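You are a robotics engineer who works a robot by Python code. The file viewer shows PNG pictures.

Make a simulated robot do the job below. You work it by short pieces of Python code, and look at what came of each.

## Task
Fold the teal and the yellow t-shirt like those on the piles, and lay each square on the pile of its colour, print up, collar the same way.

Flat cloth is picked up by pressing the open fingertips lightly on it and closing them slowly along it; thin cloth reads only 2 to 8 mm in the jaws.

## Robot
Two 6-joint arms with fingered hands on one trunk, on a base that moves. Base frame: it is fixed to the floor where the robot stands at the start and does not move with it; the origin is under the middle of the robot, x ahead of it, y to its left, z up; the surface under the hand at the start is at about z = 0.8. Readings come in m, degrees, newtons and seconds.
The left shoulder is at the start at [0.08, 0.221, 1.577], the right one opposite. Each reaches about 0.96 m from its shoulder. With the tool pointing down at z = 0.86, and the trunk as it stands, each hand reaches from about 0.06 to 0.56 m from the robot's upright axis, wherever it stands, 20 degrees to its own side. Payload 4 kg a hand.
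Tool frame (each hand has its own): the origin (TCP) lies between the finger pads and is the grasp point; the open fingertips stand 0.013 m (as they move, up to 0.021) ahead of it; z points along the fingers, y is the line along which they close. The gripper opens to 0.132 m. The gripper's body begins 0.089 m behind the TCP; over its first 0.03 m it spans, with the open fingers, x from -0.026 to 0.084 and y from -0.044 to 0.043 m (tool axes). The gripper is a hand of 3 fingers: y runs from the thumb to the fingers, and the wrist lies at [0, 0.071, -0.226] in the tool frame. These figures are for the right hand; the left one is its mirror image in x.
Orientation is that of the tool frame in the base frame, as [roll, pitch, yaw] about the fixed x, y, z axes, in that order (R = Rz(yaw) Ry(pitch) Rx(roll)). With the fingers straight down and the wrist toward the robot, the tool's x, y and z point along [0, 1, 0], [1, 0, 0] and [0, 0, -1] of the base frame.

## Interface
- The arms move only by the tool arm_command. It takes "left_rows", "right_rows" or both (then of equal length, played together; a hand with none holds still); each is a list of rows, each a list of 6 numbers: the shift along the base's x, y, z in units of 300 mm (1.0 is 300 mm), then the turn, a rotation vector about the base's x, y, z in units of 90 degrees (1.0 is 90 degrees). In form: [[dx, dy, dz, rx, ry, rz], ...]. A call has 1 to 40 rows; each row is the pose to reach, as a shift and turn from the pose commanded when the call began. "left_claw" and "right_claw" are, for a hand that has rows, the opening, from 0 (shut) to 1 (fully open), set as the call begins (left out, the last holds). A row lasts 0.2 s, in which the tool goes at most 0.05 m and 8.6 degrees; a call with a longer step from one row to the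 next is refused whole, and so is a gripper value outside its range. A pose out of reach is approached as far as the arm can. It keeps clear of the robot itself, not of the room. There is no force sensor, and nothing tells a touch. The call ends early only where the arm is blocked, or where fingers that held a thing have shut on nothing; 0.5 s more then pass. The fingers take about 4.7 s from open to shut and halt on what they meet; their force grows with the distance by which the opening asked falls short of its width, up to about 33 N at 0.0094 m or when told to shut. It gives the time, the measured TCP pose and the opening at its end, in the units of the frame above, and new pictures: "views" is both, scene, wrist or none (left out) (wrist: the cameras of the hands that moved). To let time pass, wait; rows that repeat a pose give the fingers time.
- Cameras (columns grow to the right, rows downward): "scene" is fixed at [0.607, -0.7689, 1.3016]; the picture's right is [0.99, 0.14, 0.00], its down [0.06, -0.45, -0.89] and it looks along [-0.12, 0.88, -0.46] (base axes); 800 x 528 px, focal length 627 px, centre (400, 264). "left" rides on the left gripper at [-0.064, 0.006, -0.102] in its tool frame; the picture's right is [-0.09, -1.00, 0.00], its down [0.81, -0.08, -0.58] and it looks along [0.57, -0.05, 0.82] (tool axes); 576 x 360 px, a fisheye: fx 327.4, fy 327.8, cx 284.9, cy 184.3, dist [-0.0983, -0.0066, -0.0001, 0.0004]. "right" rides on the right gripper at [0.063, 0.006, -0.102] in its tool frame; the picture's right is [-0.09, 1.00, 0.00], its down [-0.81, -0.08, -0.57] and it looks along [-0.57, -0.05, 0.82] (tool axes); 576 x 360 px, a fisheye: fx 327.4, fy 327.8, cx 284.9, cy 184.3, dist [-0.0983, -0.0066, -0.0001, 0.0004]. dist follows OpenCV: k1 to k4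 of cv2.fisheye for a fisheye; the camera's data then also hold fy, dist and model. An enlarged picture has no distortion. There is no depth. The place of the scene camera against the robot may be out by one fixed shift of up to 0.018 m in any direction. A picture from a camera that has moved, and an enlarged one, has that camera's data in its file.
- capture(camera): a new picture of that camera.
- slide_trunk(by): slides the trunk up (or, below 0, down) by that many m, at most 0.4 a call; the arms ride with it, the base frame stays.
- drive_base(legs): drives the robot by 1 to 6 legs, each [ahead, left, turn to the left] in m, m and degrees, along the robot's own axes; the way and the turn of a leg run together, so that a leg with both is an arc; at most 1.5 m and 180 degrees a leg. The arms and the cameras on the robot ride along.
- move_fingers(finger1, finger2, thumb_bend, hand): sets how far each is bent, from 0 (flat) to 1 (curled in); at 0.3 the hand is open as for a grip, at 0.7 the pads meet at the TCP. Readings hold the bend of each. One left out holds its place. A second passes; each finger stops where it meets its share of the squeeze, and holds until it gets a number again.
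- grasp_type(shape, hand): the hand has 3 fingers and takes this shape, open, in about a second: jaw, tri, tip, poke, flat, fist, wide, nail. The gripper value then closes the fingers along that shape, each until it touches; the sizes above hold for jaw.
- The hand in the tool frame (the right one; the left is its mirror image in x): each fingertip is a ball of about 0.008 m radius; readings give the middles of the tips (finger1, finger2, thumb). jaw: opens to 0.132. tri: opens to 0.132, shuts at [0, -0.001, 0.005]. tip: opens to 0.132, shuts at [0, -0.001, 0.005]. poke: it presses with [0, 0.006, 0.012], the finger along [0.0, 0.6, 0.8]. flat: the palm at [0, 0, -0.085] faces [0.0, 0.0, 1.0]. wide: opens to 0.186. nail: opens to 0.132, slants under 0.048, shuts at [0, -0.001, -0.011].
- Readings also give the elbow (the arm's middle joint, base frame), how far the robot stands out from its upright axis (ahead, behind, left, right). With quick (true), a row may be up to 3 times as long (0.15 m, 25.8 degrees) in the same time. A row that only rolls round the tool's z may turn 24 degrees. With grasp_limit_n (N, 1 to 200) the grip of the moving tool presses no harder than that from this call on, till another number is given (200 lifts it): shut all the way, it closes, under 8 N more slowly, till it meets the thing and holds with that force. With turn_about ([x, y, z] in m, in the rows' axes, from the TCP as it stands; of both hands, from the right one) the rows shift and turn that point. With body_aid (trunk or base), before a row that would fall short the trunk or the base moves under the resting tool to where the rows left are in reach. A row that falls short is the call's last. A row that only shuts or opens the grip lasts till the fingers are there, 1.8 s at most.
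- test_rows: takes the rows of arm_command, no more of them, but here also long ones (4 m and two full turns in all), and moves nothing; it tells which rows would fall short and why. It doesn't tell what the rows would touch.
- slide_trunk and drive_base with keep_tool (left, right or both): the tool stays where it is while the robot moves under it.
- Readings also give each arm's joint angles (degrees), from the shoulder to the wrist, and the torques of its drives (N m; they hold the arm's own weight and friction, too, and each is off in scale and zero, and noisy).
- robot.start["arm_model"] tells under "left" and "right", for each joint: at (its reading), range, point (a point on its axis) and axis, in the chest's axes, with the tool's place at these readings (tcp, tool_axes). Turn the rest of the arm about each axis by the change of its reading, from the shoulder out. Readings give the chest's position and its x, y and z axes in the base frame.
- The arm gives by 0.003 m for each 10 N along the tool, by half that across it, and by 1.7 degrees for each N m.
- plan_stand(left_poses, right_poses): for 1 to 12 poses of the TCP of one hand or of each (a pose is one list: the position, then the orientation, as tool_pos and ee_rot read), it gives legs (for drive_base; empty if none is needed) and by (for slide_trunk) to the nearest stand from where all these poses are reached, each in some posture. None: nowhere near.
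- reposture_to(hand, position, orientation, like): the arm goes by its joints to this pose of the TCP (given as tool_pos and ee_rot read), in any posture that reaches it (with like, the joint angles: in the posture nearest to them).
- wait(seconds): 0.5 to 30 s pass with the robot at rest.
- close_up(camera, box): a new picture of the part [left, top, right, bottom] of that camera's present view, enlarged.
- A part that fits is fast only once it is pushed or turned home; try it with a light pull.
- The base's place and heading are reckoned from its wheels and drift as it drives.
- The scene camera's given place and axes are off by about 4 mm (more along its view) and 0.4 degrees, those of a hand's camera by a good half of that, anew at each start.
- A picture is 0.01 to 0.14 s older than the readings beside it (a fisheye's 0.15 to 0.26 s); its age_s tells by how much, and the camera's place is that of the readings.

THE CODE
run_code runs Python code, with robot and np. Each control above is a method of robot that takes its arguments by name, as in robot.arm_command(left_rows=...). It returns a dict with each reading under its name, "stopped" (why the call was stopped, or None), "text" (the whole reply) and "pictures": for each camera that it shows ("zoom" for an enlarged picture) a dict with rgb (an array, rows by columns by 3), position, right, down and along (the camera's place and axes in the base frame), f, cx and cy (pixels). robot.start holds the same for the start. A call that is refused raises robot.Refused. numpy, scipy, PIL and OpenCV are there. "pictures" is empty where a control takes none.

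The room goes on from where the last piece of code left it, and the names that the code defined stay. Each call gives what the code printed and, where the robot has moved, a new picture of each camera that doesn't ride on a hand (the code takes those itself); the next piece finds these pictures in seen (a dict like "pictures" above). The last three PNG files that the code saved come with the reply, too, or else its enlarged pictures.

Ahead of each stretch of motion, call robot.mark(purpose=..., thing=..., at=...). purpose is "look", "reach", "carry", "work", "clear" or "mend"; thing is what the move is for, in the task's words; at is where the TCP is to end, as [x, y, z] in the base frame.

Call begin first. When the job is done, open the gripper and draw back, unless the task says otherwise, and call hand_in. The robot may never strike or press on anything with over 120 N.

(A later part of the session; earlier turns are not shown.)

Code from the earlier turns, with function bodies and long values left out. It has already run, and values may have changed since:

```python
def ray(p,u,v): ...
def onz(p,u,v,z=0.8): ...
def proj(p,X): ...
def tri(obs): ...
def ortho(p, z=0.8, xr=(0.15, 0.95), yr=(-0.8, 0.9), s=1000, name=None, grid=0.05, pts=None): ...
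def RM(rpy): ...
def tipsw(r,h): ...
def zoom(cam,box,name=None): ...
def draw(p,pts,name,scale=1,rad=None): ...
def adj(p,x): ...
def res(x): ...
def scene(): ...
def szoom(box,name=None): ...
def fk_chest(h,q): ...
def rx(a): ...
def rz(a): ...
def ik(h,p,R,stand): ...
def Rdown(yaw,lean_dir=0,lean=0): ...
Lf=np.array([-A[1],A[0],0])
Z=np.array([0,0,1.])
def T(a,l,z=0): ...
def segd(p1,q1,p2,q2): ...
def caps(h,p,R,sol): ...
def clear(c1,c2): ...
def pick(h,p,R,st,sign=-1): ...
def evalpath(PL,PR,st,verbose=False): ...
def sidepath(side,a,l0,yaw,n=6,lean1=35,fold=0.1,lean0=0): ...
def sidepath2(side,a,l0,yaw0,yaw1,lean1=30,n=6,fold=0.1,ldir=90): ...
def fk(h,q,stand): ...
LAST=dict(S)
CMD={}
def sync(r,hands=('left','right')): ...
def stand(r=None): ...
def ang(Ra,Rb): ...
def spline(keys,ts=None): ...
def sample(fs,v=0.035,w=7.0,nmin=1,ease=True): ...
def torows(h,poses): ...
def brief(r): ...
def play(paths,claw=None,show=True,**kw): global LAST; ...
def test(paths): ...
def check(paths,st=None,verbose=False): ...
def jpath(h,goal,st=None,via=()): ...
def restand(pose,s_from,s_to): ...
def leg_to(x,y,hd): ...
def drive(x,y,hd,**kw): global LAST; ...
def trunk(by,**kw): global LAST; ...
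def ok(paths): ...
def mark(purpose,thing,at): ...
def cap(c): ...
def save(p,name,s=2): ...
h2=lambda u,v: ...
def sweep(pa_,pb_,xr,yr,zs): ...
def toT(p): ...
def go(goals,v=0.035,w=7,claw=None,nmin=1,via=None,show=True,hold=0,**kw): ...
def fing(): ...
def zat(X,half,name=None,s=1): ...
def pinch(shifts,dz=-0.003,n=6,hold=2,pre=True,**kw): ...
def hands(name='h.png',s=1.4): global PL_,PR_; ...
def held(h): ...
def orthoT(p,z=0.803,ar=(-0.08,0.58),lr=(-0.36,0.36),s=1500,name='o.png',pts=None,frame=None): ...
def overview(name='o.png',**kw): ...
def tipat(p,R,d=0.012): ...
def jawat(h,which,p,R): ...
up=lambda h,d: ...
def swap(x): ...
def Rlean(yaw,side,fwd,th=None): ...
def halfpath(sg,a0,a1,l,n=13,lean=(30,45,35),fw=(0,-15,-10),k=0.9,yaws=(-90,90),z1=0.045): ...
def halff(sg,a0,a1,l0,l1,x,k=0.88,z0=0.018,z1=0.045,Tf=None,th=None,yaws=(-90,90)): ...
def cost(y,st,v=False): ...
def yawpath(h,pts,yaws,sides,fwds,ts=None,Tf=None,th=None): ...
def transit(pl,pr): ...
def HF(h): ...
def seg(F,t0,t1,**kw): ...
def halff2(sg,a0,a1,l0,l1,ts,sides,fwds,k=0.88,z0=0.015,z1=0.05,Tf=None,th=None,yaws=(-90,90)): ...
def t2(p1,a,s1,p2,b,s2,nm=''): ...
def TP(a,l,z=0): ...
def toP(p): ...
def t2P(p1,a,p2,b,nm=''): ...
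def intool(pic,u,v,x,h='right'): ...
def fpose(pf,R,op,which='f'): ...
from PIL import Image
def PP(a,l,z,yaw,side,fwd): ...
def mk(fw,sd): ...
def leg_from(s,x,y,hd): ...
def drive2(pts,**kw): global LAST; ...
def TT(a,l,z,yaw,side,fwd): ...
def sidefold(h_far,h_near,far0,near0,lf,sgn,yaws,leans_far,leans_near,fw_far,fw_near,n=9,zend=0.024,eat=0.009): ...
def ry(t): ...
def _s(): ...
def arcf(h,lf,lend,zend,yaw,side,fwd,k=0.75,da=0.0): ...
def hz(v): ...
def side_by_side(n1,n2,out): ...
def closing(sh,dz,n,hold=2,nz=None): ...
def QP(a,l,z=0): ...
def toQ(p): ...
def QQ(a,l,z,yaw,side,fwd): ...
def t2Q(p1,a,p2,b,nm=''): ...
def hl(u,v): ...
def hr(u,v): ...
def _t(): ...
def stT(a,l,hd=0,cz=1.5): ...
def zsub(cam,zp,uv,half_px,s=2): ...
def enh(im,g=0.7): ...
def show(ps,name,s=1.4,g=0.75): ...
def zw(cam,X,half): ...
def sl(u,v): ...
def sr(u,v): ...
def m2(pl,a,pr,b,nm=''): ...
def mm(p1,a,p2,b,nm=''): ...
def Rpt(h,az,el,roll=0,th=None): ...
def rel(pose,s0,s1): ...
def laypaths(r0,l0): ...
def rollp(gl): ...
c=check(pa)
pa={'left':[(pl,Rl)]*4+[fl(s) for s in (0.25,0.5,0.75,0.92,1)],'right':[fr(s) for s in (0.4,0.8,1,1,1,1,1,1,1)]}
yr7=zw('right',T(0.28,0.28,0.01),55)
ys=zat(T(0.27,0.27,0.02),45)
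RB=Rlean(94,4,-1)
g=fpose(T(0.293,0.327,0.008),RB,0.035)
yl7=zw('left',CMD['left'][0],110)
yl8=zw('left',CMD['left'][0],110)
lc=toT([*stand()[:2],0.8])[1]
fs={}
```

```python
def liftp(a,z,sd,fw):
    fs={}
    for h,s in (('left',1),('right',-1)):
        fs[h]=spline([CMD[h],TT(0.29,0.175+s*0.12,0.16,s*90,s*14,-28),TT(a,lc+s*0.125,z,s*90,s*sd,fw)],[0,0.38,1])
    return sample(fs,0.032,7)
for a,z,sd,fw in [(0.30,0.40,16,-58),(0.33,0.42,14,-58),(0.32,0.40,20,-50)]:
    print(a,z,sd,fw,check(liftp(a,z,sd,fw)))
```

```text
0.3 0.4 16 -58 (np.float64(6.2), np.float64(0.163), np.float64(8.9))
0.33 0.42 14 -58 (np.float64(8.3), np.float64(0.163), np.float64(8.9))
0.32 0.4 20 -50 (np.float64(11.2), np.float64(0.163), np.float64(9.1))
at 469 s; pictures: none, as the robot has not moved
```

```python
pa=liftp(0.32,0.41,20,-50); assert ok(pa)
mark('work','yellow t-shirt',T(0.32,lc,0.41))
play(pa); print(held('left'),held('right'))
hands()
ys=zat(T(0.30,0.19,0.2),170); Image.fromarray(enh(ys['rgb'],0.7)).resize((1600,1056),Image.LANCZOS).save('a.png')
```

```text
t 472.7 stopped None base [0.0641, 0.5031, -8.0] chest z 1.4698
  left [0.6189, 0.55, 1.2094] [-153.1, 48.4, -175.8] w 0.0 err mm [1.0, 1.3, -0.6] 0.3 q [7.2, 0.7, 0.0, 136.9, 63.1, -86.6, 90.7]
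  right [0.5825, 0.3016, 1.2092] [-153.2, -48.4, -20.4] w 0.0 err mm [0.7, 0.3, -0.8] 0.2 q [7.7, 0.6, 0.0, 137.0, 63.3, -86.9, 90.6]
0.0119 0.012
at 473 s; pictures: scene, h.png, a.png
```

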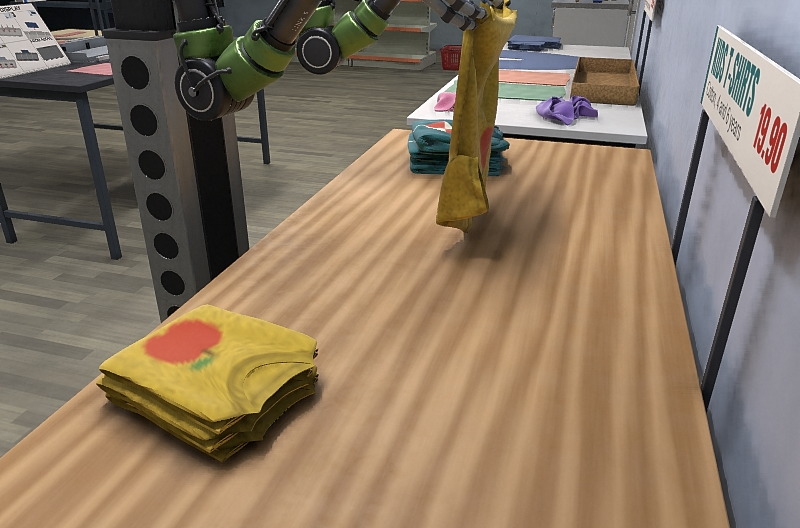

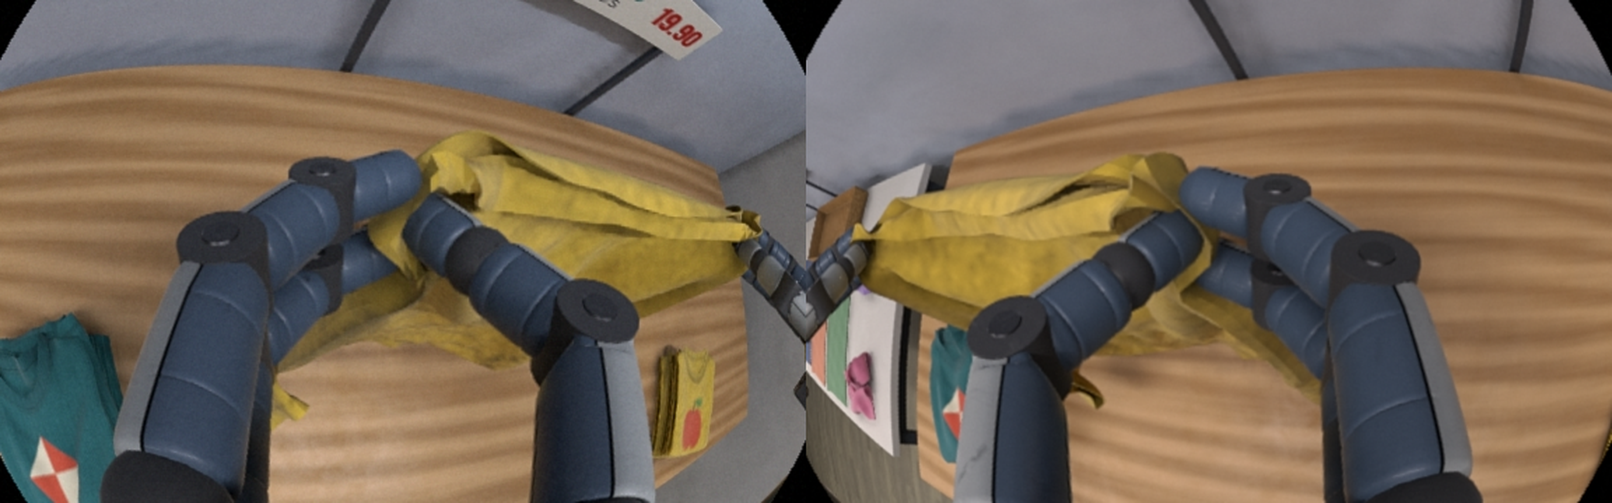

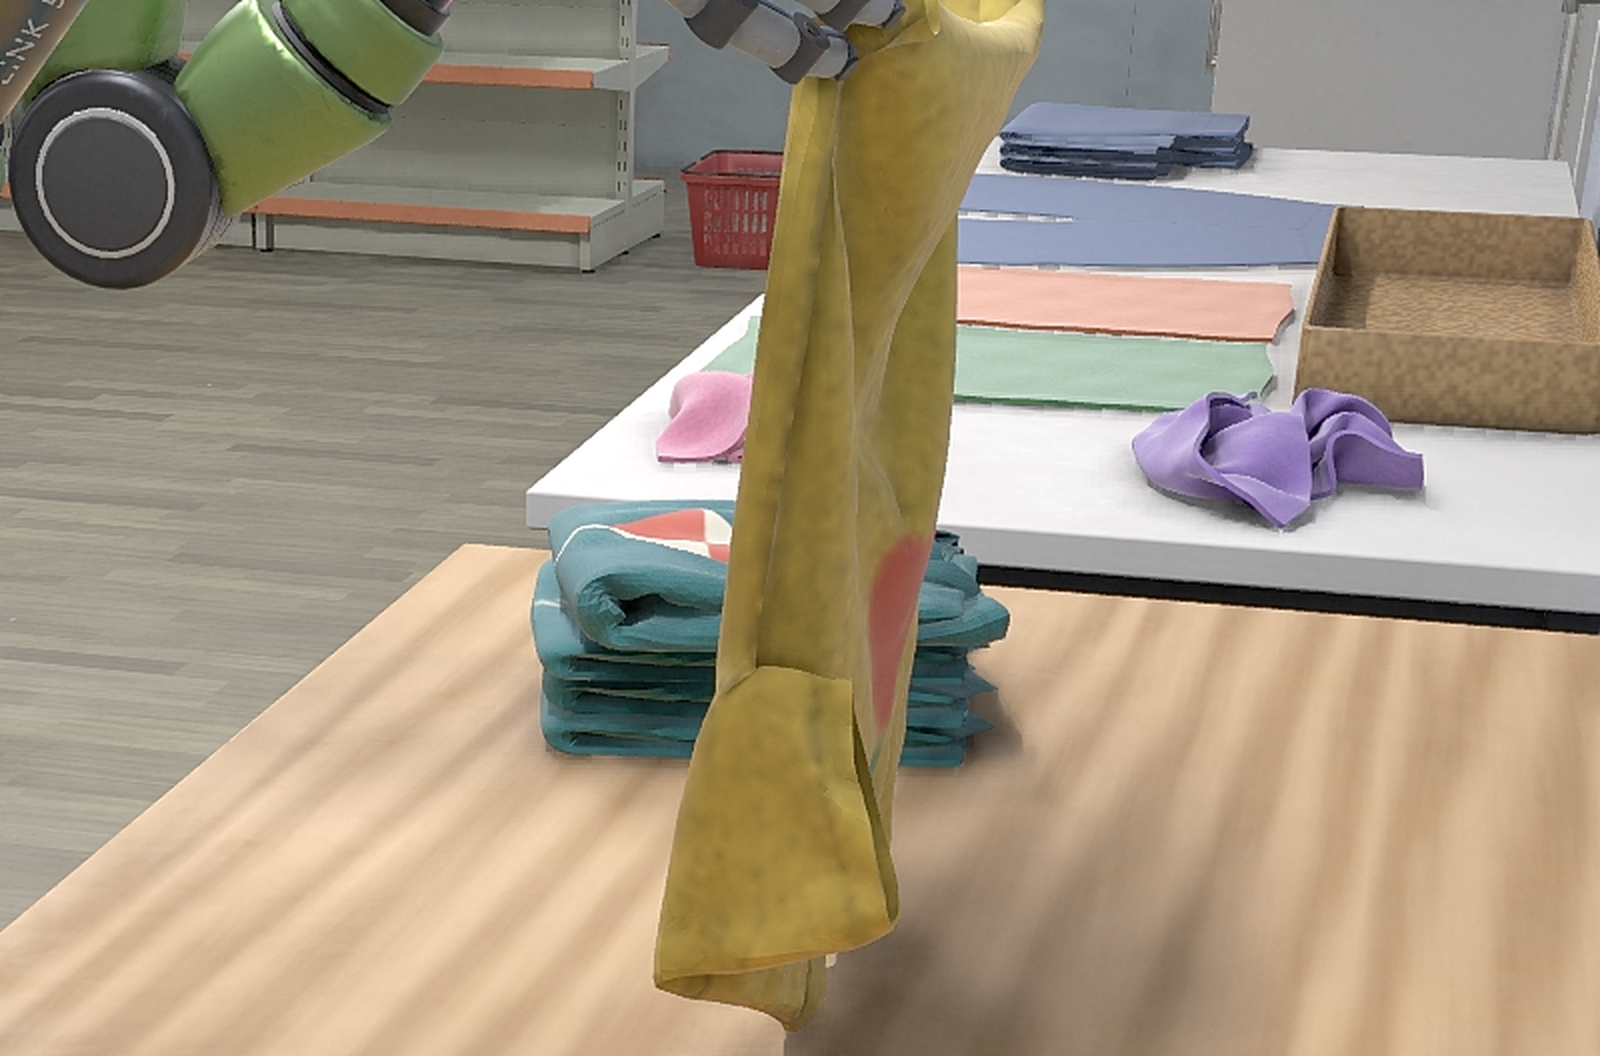

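```python
yl9=zoom('left',[150,160,350,360]); yr9=zoom('right',[200,160,400,360]); show([yl9,yr9],'a.png')
ps=cap('scene')
def onl(p,uv,l):
    d=ray(p,*uv); o=np.array(p['position']); t=(T(0,l)-o)@Lf/(d@Lf); return toT(o+t*d)
for nm,uv in [('armpit',(750,665)),('cuff top',(852,682)),('cuff bot',(897,920)),('shoulder',(657,980)),('neck',(790,1028))]:
    print(nm,[onl(ys,(uv[0]/2,uv[1]/2),l) for l in (0.0,0.05,0.15)])
```

```text
armpit [array([0.3175, 0.    , 0.2012]), array([0.3076, 0.05  , 0.1855]), array([0.2878, 0.15  , 0.1541])]
cuff top [array([0.3538, 0.    , 0.1984]), array([0.3458, 0.05  , 0.1825]), array([0.3297, 0.15  , 0.1508])]
cuff bot [array([0.3754, 0.    , 0.1118]), array([0.3684, 0.05  , 0.0915]), array([0.3545, 0.15  , 0.0511])]
shoulder [array([ 0.2876, -0.    ,  0.0774]), array([0.2762, 0.05  , 0.0554]), array([0.2534, 0.15  , 0.0115])]
neck [array([0.3386, 0.    , 0.0644]), array([0.3298, 0.05  , 0.0418]), array([ 0.3122,  0.15  , -0.0035])]
at 477 s; pictures: a.png
```

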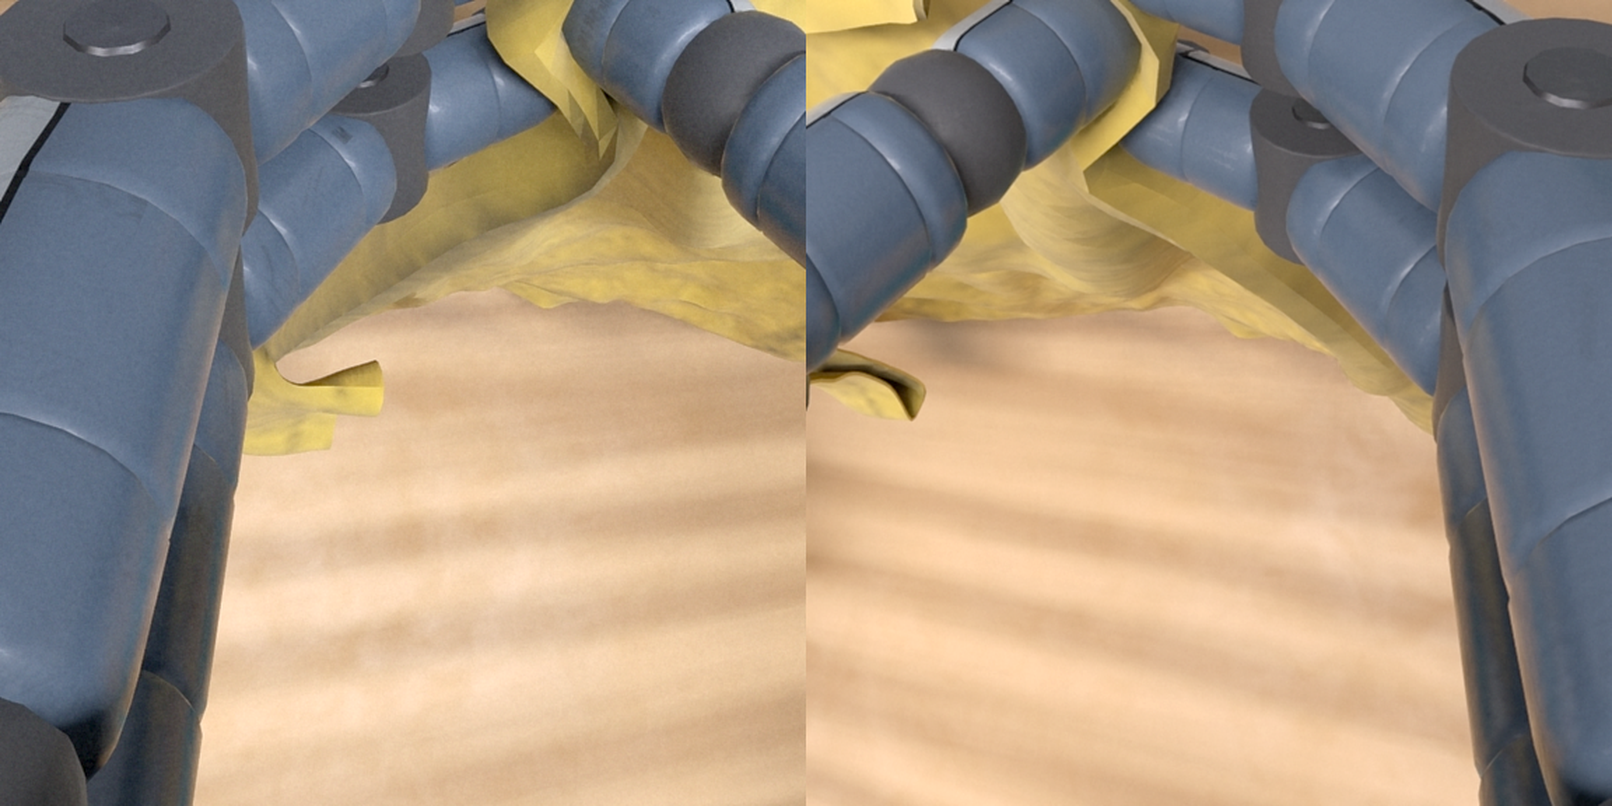

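```python
ps=cap('scene')
for uv in [(113,258),(190,155),(10,243),(268,163)]: print(uv,toT(onz(ps,*uv,0.0)))
for uv in [(300,208),(270,233),(240,259)]: print('edge',toT(onz(ps,*uv,0.8)))
st4=stT(-0.60,0.03,0,stand()[3])
for ah,sd,fw in [(0.46,20,-45),(0.47,22,-40),(0.48,20,-45)]:
    print(ah,sd,fw,evalpath([TT(-0.60+ah,0.03+0.13,0.265,90,sd,fw)],[TT(-0.60+ah,0.03-0.13,0.265,-90,-sd,fw)],st4))
Image.fromarray(ps['rgb']).resize((1600,1056),Image.LANCZOS).save('a.png')
```

```text
(113, 258) [-1.5021  1.1466 -0.8   ]
(190, 155) [-2.063   2.6439 -0.8   ]
(10, 243) [-2.0918  1.1399 -0.8   ]
(268, 163) [-1.4663  2.641  -0.8   ]
edge [-0.049   0.1652  0.    ]
edge [-0.0508  0.0273  0.    ]
edge [-0.0503 -0.0923  0.    ]
0.46 20 -45 (np.float64(15.6), np.float64(0.19), 0)
0.47 22 -40 (np.float64(17.8), np.float64(0.19), 0)
0.48 20 -45 (np.float64(18.1), np.float64(0.19), 0)
at 477 s; pictures: a.png
```

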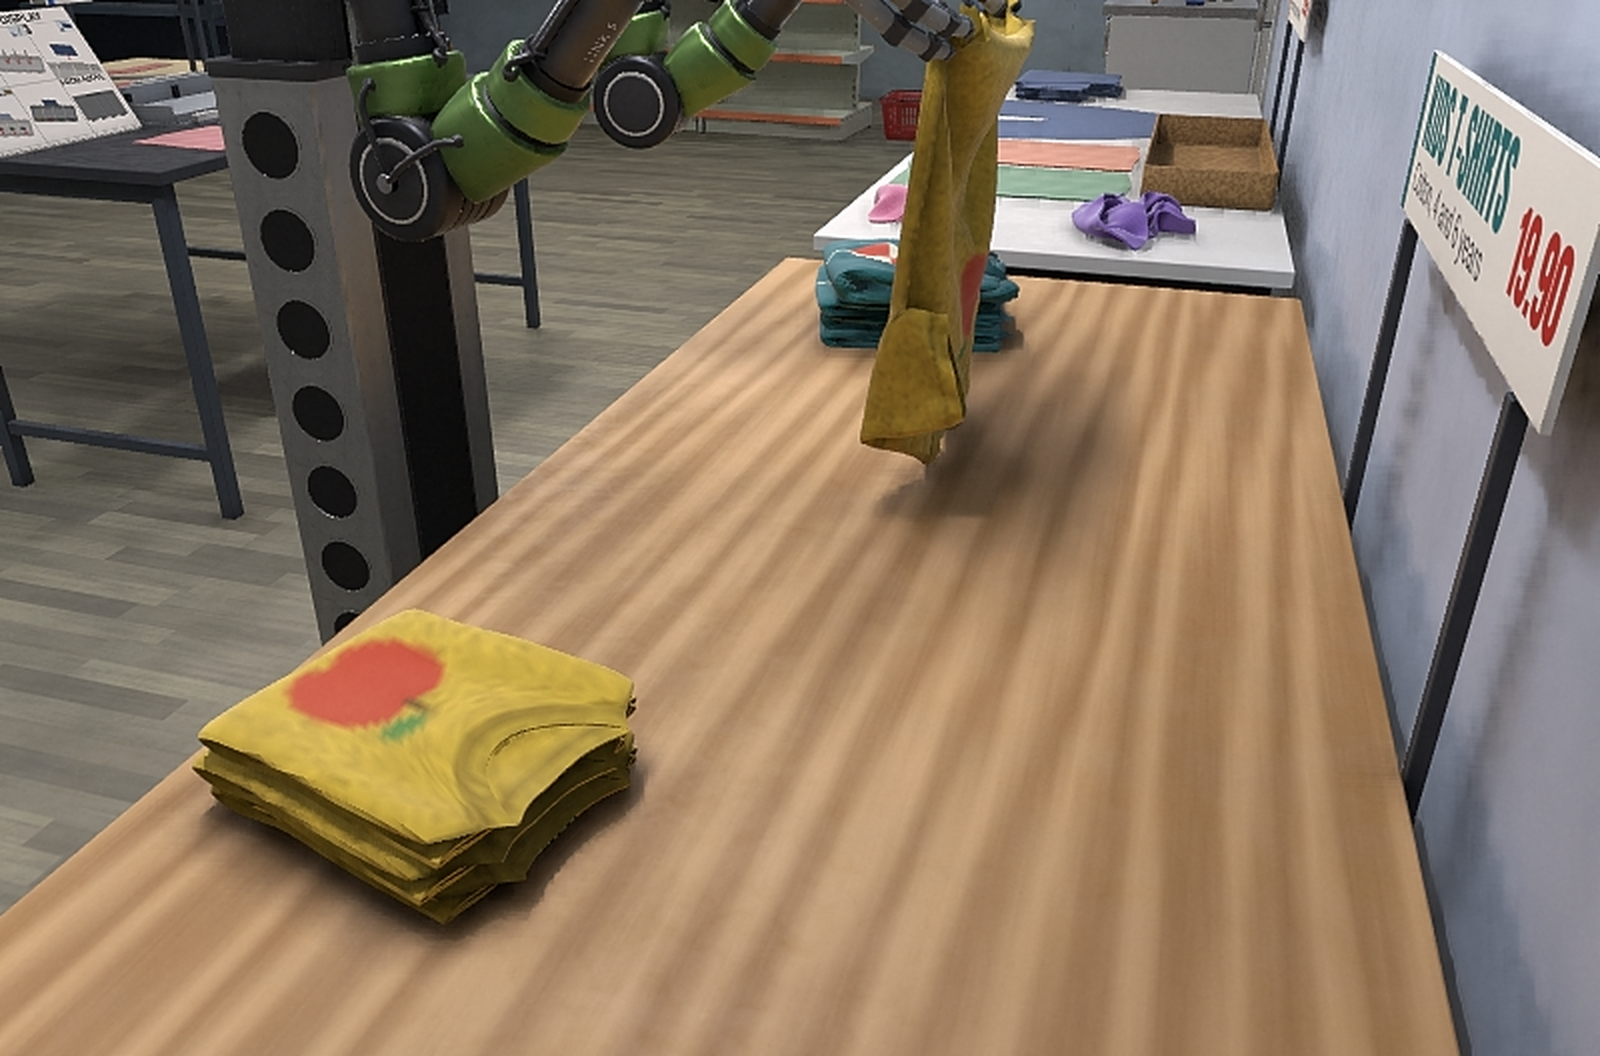

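```python
mark('work','yellow t-shirt',T(-0.14,0.02,0.265))
st4=stT(-0.60,0.02,0,stand()[3])
drive2([st4[:3]])
ax=toT([*stand()[:2],0.8]); print(ax)
fs={h:spline([CMD[h],TT(-0.125,ax[1]+s*0.128,0.36,s*90,s*20,-47),TT(-0.145,ax[1]+s*0.13,0.265,s*90,s*20,-43)]) for h,s in (('left',1),('right',-1))}
pa=sample(fs,0.025,7); c=check(pa); print(c); assert c[0]>2 and ok(pa)
play(pa); print(held('left'),held('right'))
hands()
ys=zat(T(-0.12,0.0,0.08),130); Image.fromarray(enh(ys['rgb'],0.7)).resize((1600,1056),Image.LANCZOS).save('a.png')
```

```text
legs [[-0.379, -0.168, -0.3]]
t 480.2 stopped None base [-0.3289, 0.3996, -8.2] chest z 1.4698
  left [0.2263, 0.4456, 1.2088] [-153.1, 48.4, -175.8] w 0.0 err mm [0.0, 0.0, 0.0] 0.0 q [7.3, 0.8, 0.0, 136.7, 63.2, -86.6, 90.6]
  right [0.1896, 0.1969, 1.2087] [-153.2, -48.4, -20.4] w 0.0 err mm [0.0, 0.0, 0.0] 0.0 q [7.7, 0.6, 0.0, 136.9, 63.4, -86.8, 90.4]
[-0.5954  0.03    0.    ]
(np.float64(4.8), np.float64(0.182), np.float64(4.0))
t 482.7 stopped None base [-0.3288, 0.3997, -8.2] chest z 1.4698
  left [0.1343, 0.4635, 1.0655] [-155.4, 42.2, -179.0] w 0.0 err mm [-1.2, 0.3, 0.5] 0.4 q [11.6, -21.6, 0.0, 132.8, 67.1, -83.3, 70.0]
  right [0.0972, 0.2059, 1.0651] [-155.2, -41.9, -18.0] w 0.0 err mm [-0.8, -0.0, 0.1] 0.1 q [11.8, -21.8, 0.0, 132.9, 67.1, -83.0, 70.4]
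0.0119 0.012
at 484 s; pictures: scene, h.png, a.png
```

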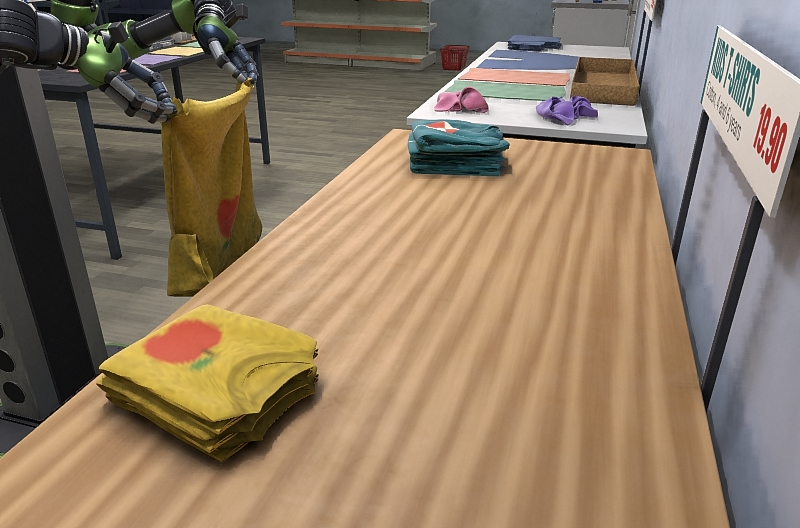

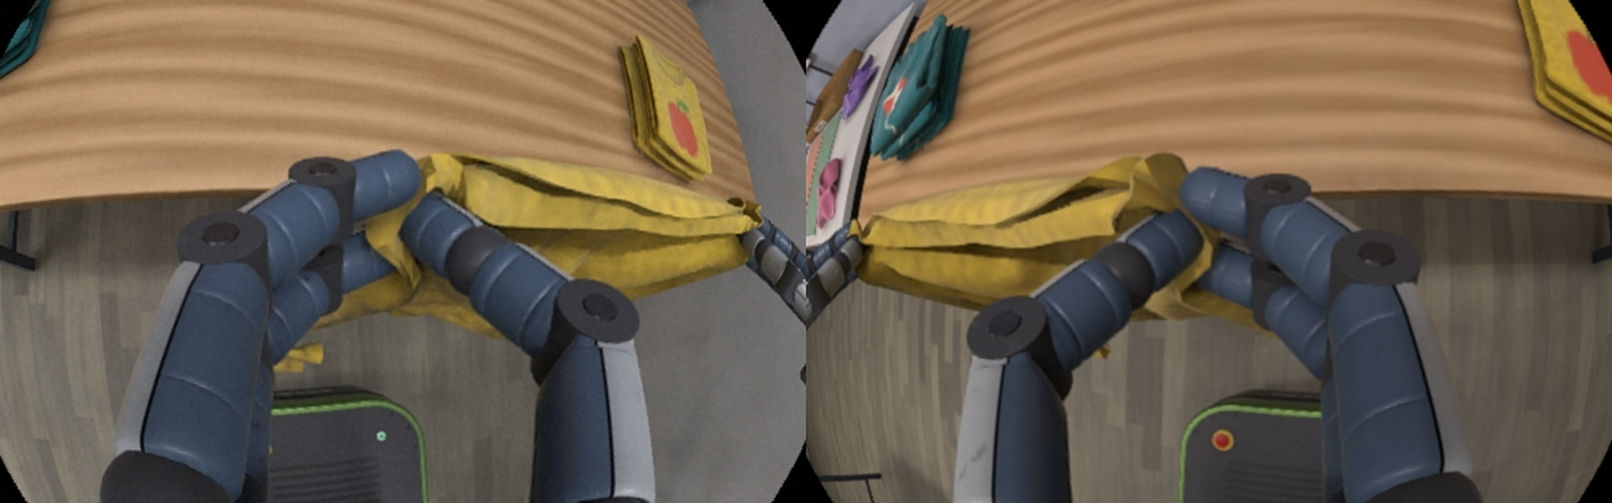

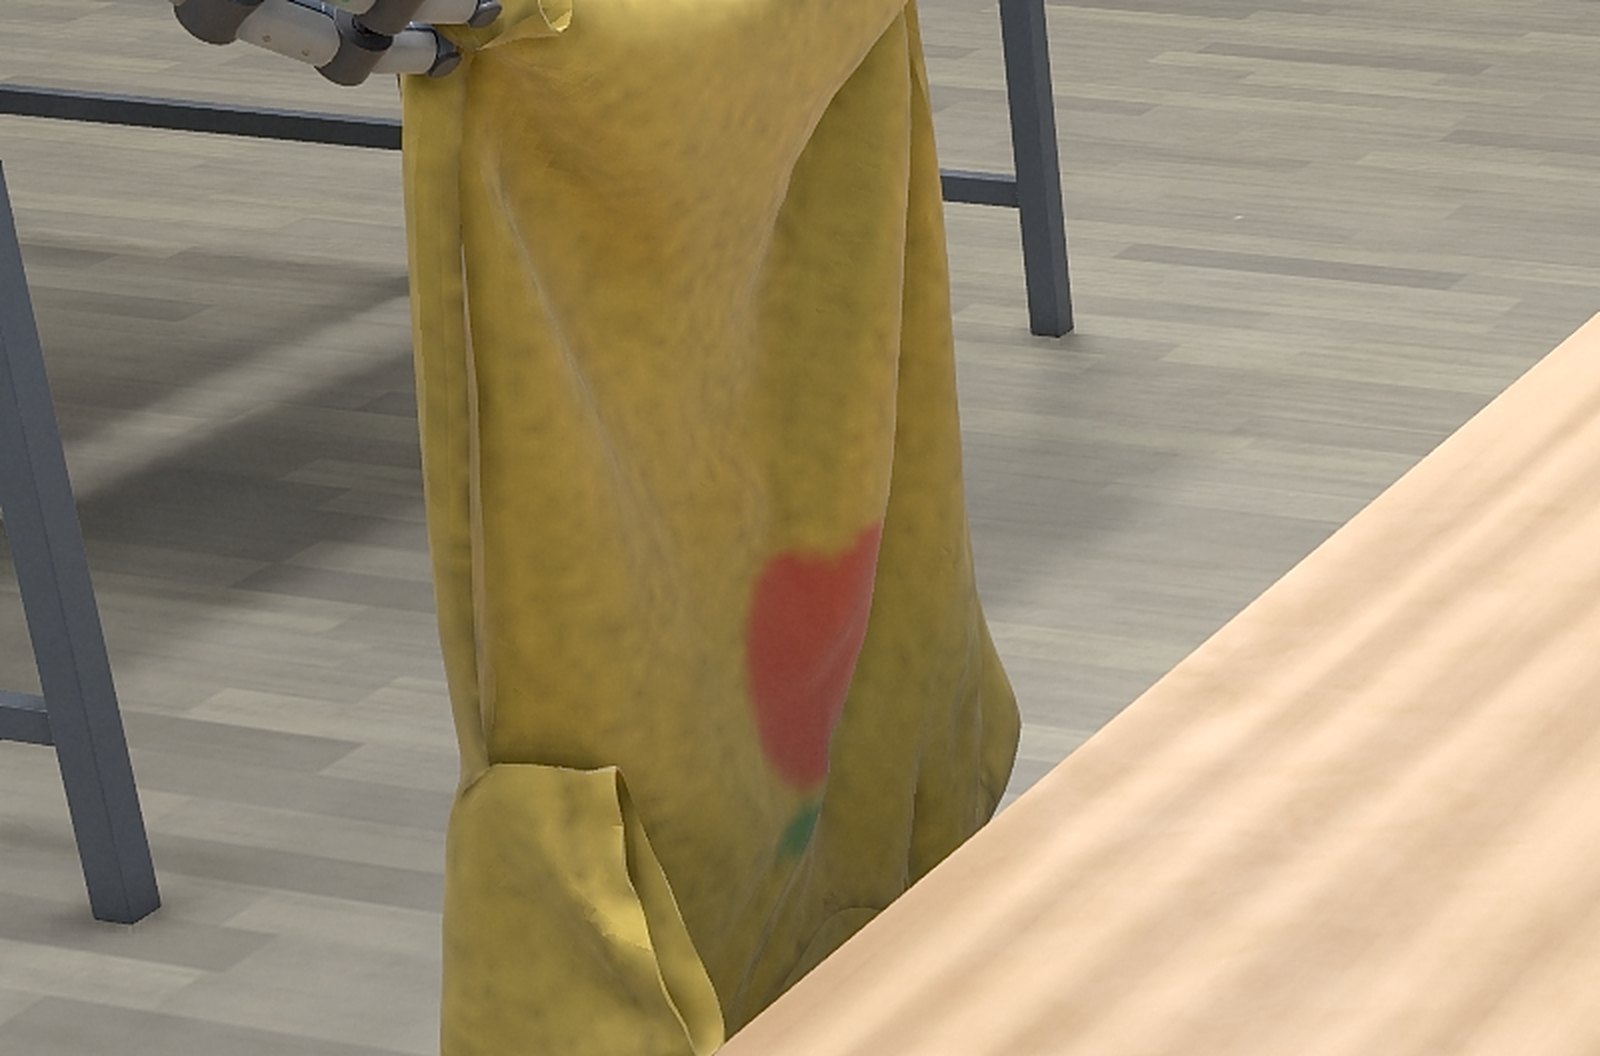

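```python
ysB=ys
# earlier view: rebuild its camera (same crop as before) and shift it with the shirt
ysA=zat(T(0.30,0.19,0.2),170)
dS=T(-0.145,0.03,0.265)-T(0.32,0.189,0.41)
pA=dict(ysA); pA['position']=np.array(ysA['position'])+dS
for nm,a,b in [('armpit',(750,665),(492,765)),('cuff top',(852,682),(617,768)),('cuff bot',(897,920),(720,1045)),('armpit2',(718,695),(462,790))]:
    X,e=tri([(pA,a[0]/2,a[1]/2),(ysB,b[0]/2,b[1]/2)]); print(nm,toT(X),e)
ys=zat(T(-0.13,-0.11,-0.02),60); Image.fromarray(enh(ys['rgb'],0.7)).resize((1200,792),Image.LANCZOS).save('a.png')
```

```text
armpit [-0.1558 -0.1203  0.046 ] [0.002 0.002]
cuff top [-0.1204 -0.1106  0.0426] [0.0046 0.0046]
cuff bot [-0.0979 -0.1133 -0.0456] [0.0061 0.0061]
armpit2 [-0.1677 -0.1199  0.0347] [0.0033 0.0033]
at 487 s; pictures: a.png
```

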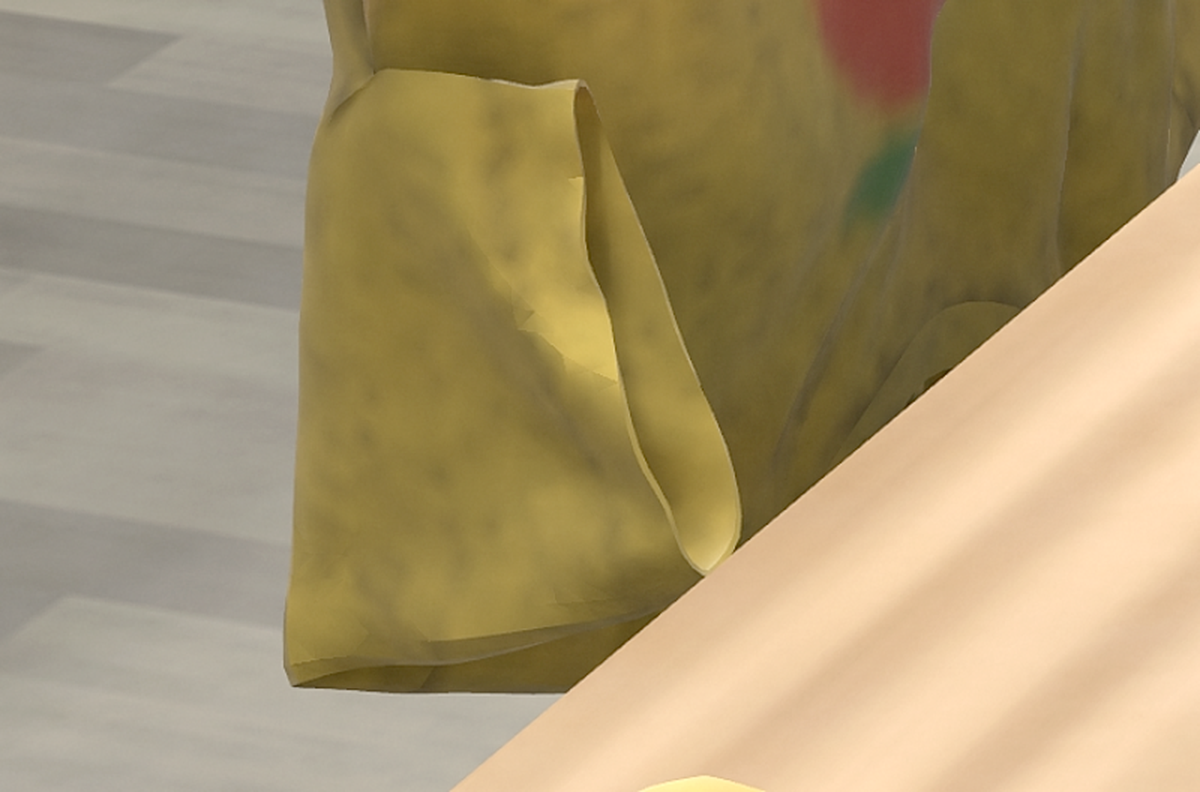

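```python
mark('work','yellow t-shirt',T(-0.02,0.12,0.265))
drive2([stT(-0.528,0.032)[:3],stT(-0.51,0.085)[:3],stT(-0.468,0.125)[:3]])
print(toT(CMD['left'][0]),toT(CMD['right'][0]),held('left'),held('right'))
hands()
ys=zat(T(-0.04,0.05,0.08),110); Image.fromarray(enh(ys['rgb'],0.7)).resize((1600,1056),Image.LANCZOS).save('a.png')
```

```text
legs [[0.067, 0.002, -0.1], [0.018, 0.053, 0.0], [0.042, 0.04, 0.0]]
t 489.9 stopped None base [-0.1866, 0.473, -8.0] chest z 1.4698
  left [0.2721, 0.5382, 1.0664] [-155.4, 42.2, -179.1] w 0.0 err mm [0.0, 0.0, 0.0] 0.0 q [11.5, -21.6, 0.0, 133.0, 67.1, -83.3, 70.2]
  right [0.2345, 0.2807, 1.0657] [-155.2, -41.9, -18.1] w 0.0 err mm [0.0, 0.0, 0.0] 0.0 q [11.8, -21.8, 0.0, 133.0, 67.0, -83.1, 70.5]
[-0.0207  0.2539  0.2664] [-0.0207 -0.0063  0.2657] 0.0119 0.012
at 491 s; pictures: scene, h.png, a.png
```

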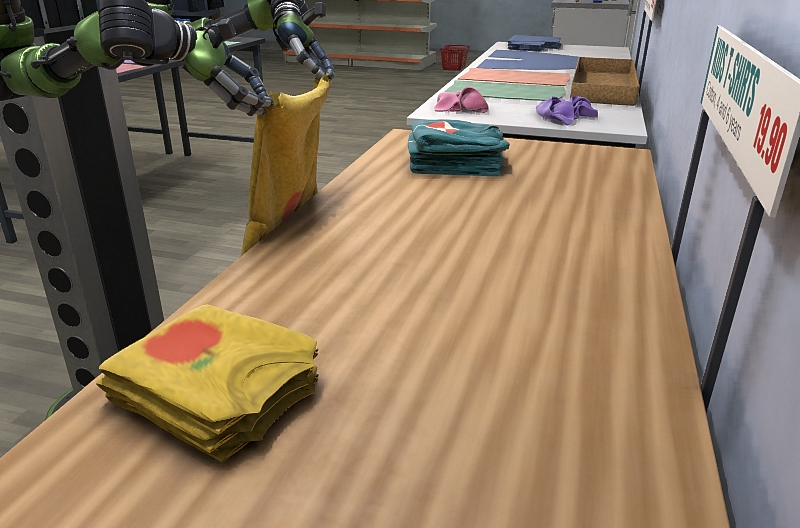

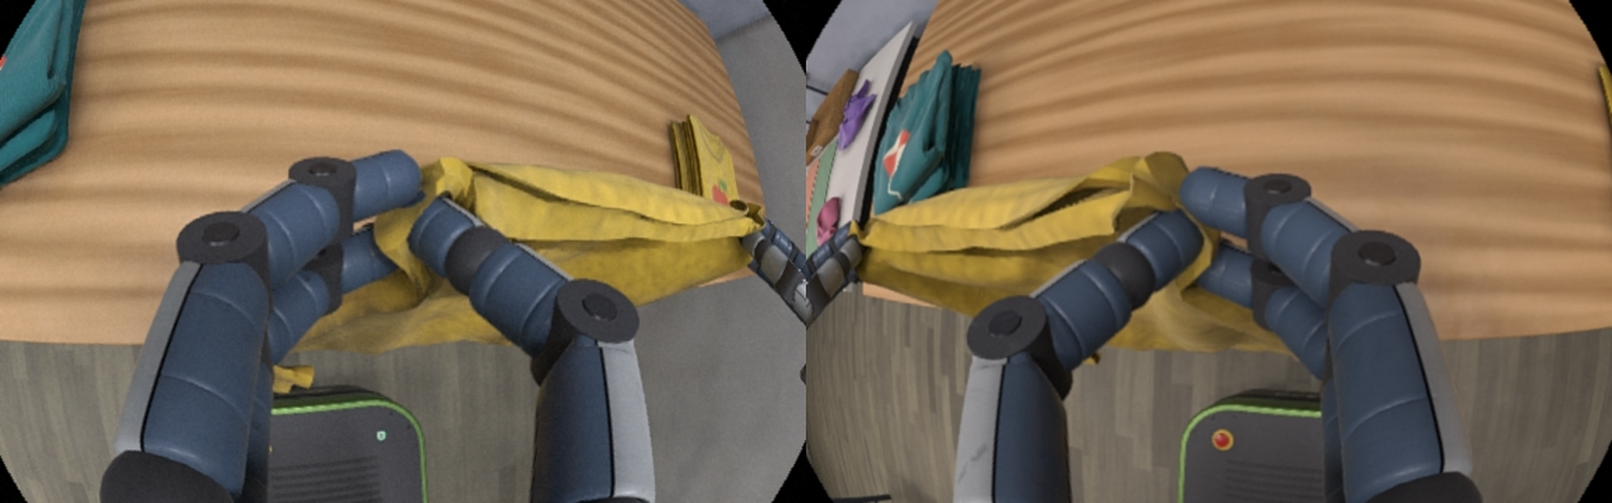

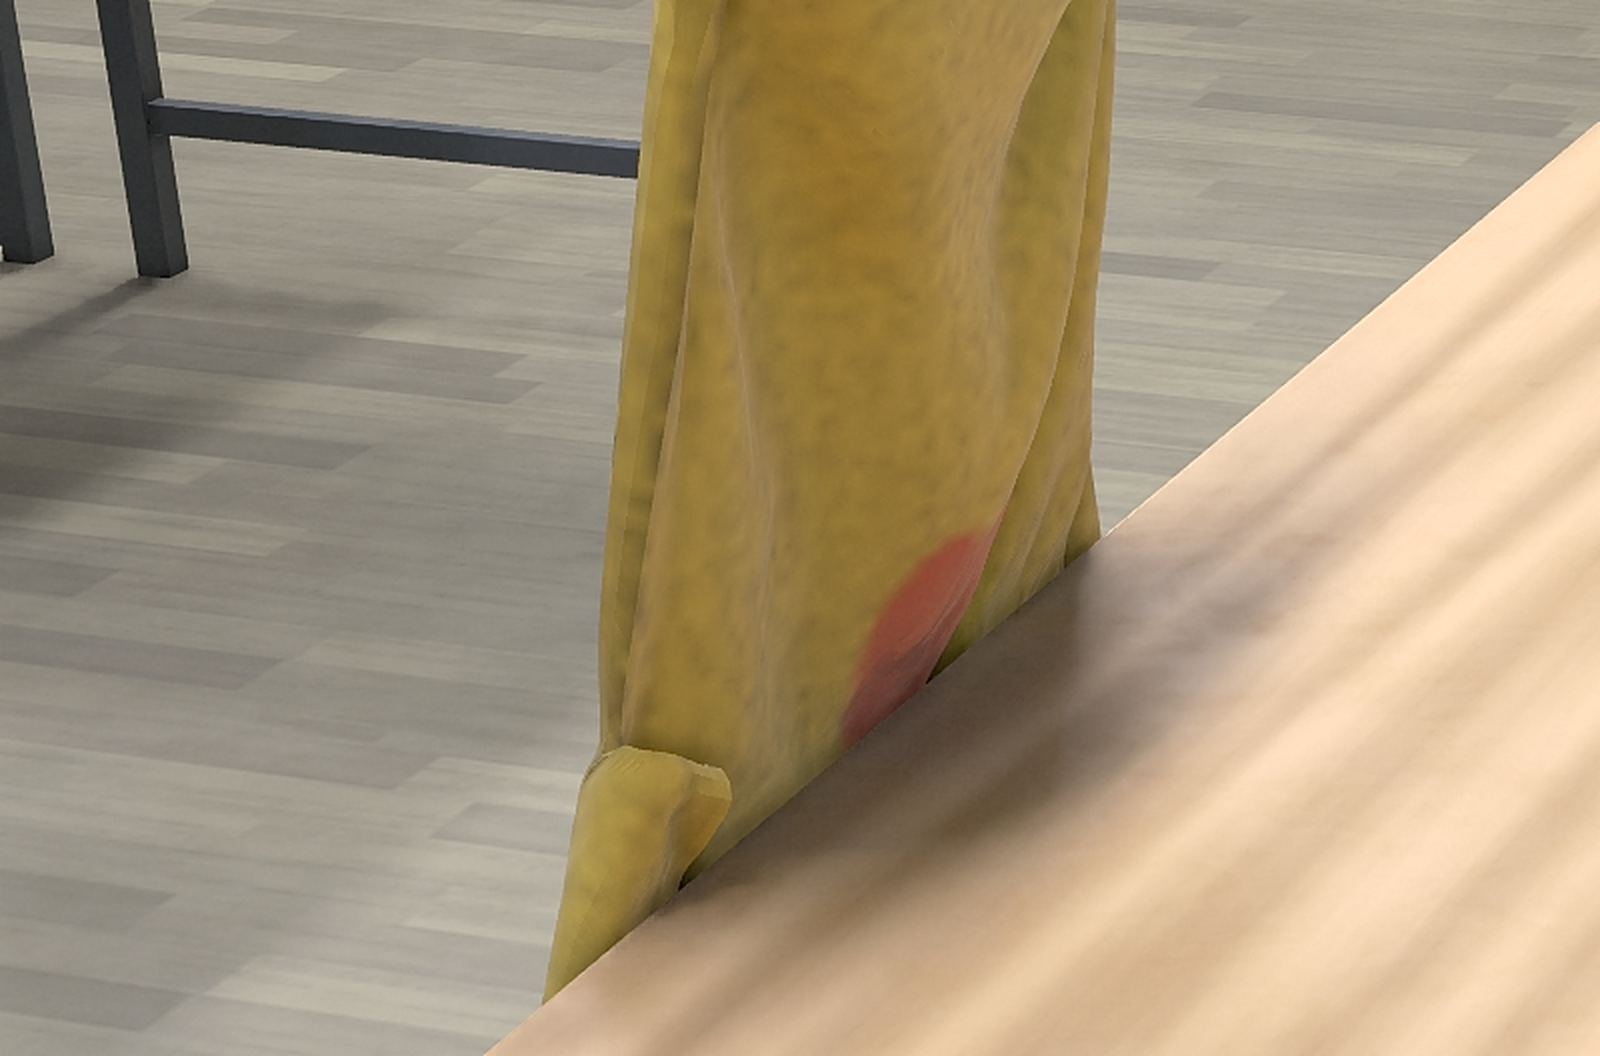

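```python
ax=toT([*stand()[:2],0.8]); print(ax)
mark('work','yellow t-shirt',T(0.36,0.12,0.045))
gs={h:TT(-0.035,ax[1]+s*0.131,0.10,s*90,s*24,-38) for h,s in (('left',1),('right',-1))}
pa=sample({h:spline([CMD[h],gs[h]]) for h in gs},0.025,7); c=check(pa); print(c); assert c[0]>2 and ok(pa)
play(pa,show=False)
drive2([stT(-0.21,0.12)[:3]])
print(toT(CMD['left'][0]),toT(CMD['right'][0]),held('left'),held('right'))
hands()
ys=zat(T(0.05,0.1,0.03),130); Image.fromarray(enh(ys['rgb'],0.7)).resize((1600,1056),Image.LANCZOS).save('a.png')
```

```text
[-0.4652  0.1232  0.    ]
(np.float64(15.2), np.float64(0.19), np.float64(4.4))
legs [[0.255, -0.004, -0.3]]
t 495.6 stopped None base [0.0644, 0.4295, -8.2] chest z 1.4698
  left [0.5117, 0.4985, 0.8994] [-152.1, 36.6, -179.1] w 0.0 err mm [0.0, 0.0, 0.0] 0.0 q [14.5, -21.4, 0.0, 105.4, 73.2, -80.2, 48.1]
  right [0.4731, 0.2392, 0.8993] [-152.0, -36.8, -17.8] w 0.0 err mm [0.0, 0.0, 0.0] 0.0 q [15.2, -21.4, 0.0, 105.3, 73.3, -80.8, 47.5]
[0.2221 0.2492 0.0994] [ 0.2214 -0.013   0.0993] 0.0119 0.012
at 496 s; pictures: scene, h.png, a.png
```

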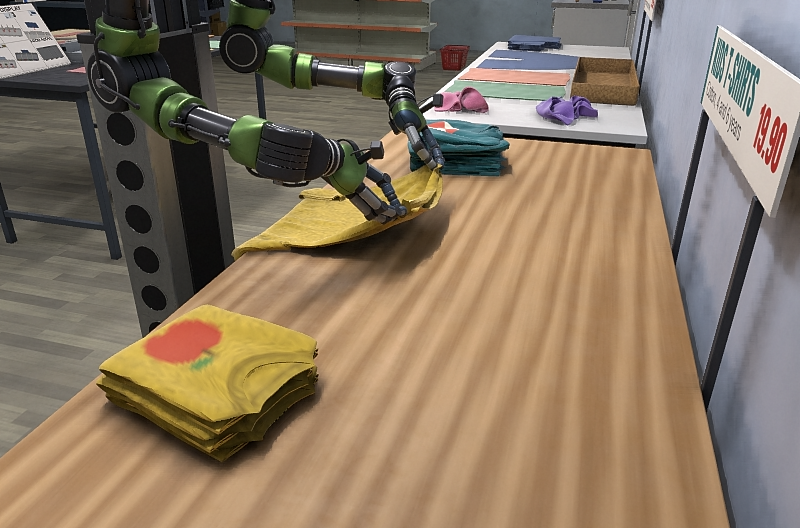

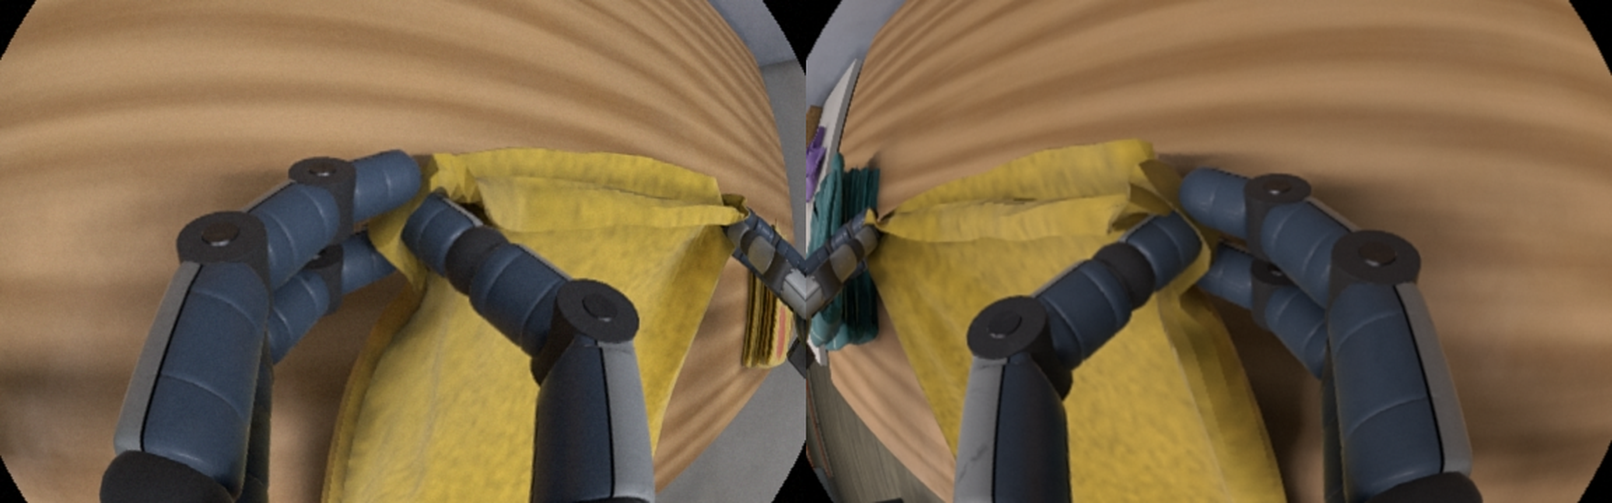

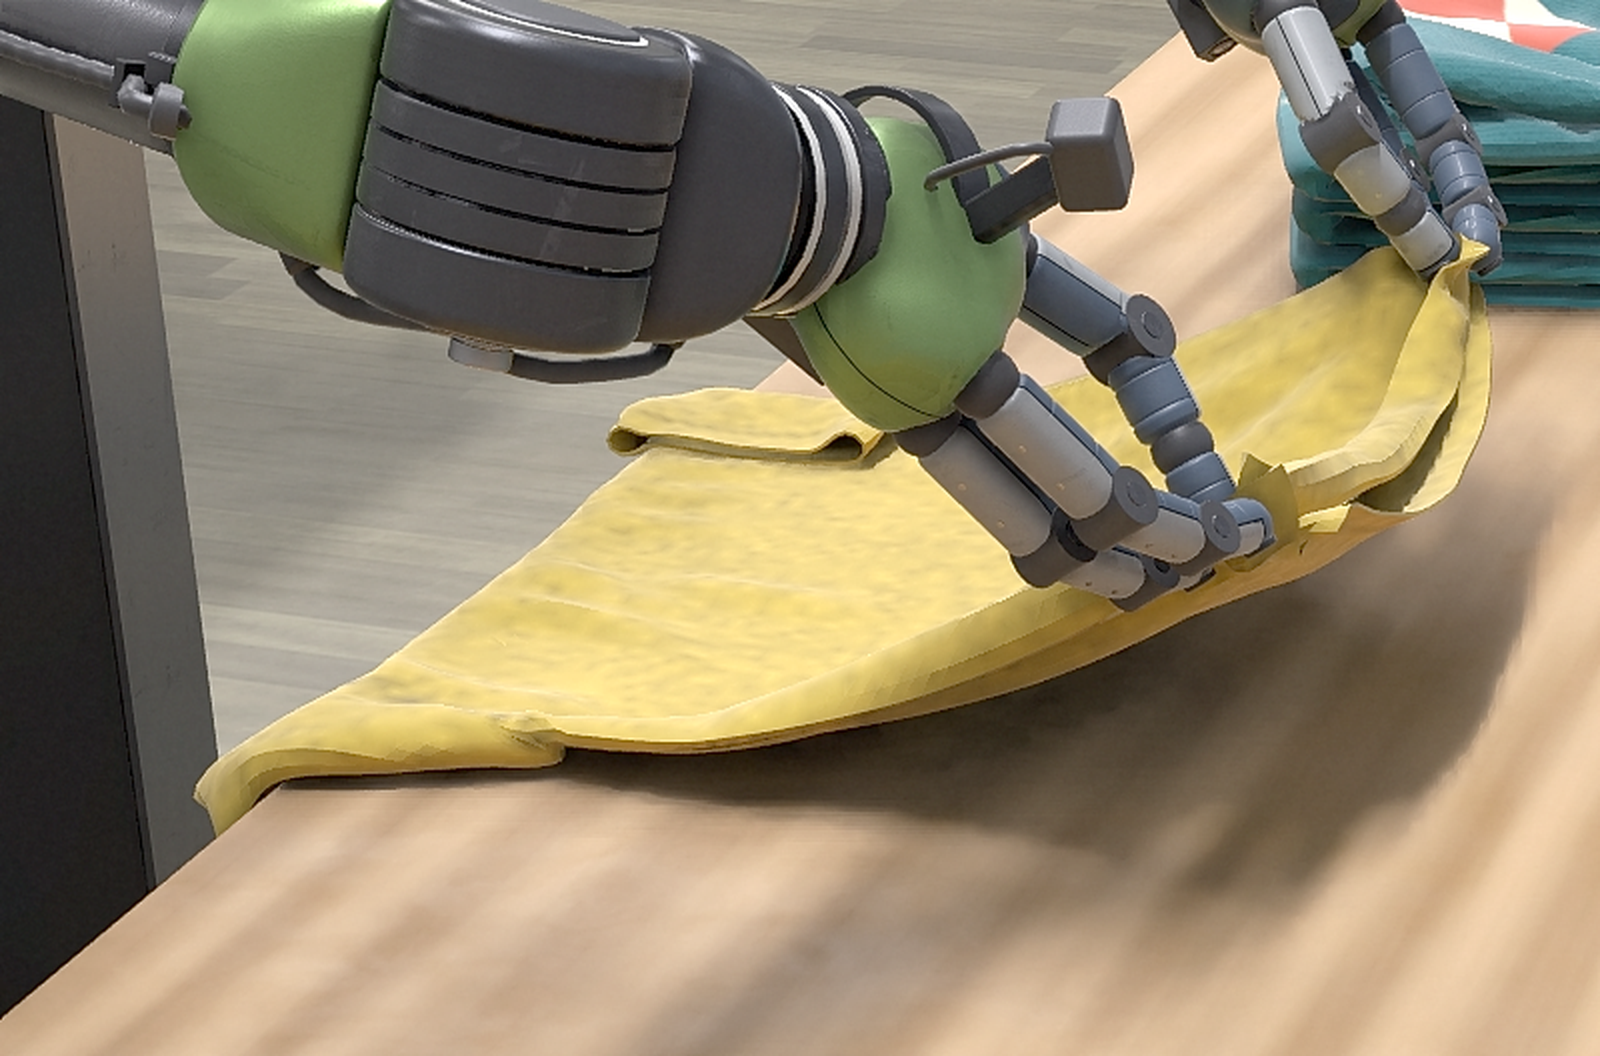

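```python
lc=0.118
fs={h:spline([CMD[h],TT(0.30,lc+s*0.131,0.07,s*90,s*25,-28),TT(0.365,lc+s*0.131,0.028,s*90,s*28,-14)]) for h,s in (('left',1),('right',-1))}
pa=sample(fs,0.02,7); c=check(pa); print(c); assert c[0]>2 and ok(pa)
play(pa); print(held('left'),held('right'))
hands()
ys=zat(T(0.17,0.1,0.02),140); Image.fromarray(enh(ys['rgb'],0.7)).resize((1600,1056),Image.LANCZOS).save('a.png')
```

```text
(np.float64(29.3), np.float64(0.192), np.float64(8.3))
t 499.4 stopped None base [0.0643, 0.4295, -8.2] chest z 1.4698
  left [0.6527, 0.4769, 0.8283] [-151.4, 13.4, 175.0] w 0.0 err mm [-0.4, -0.8, 0.3] 0.2 q [9.6, 14.9, 0.0, 59.7, 69.7, -85.4, 60.7]
  right [0.614, 0.2189, 0.828] [-151.3, -13.6, -11.6] w 0.0 err mm [-1.2, 0.5, -0.0] 0.3 q [10.1, 15.0, 0.0, 59.4, 69.6, -86.0, 60.2]
0.0119 0.0109
at 499 s; pictures: scene, h.png, a.png
```

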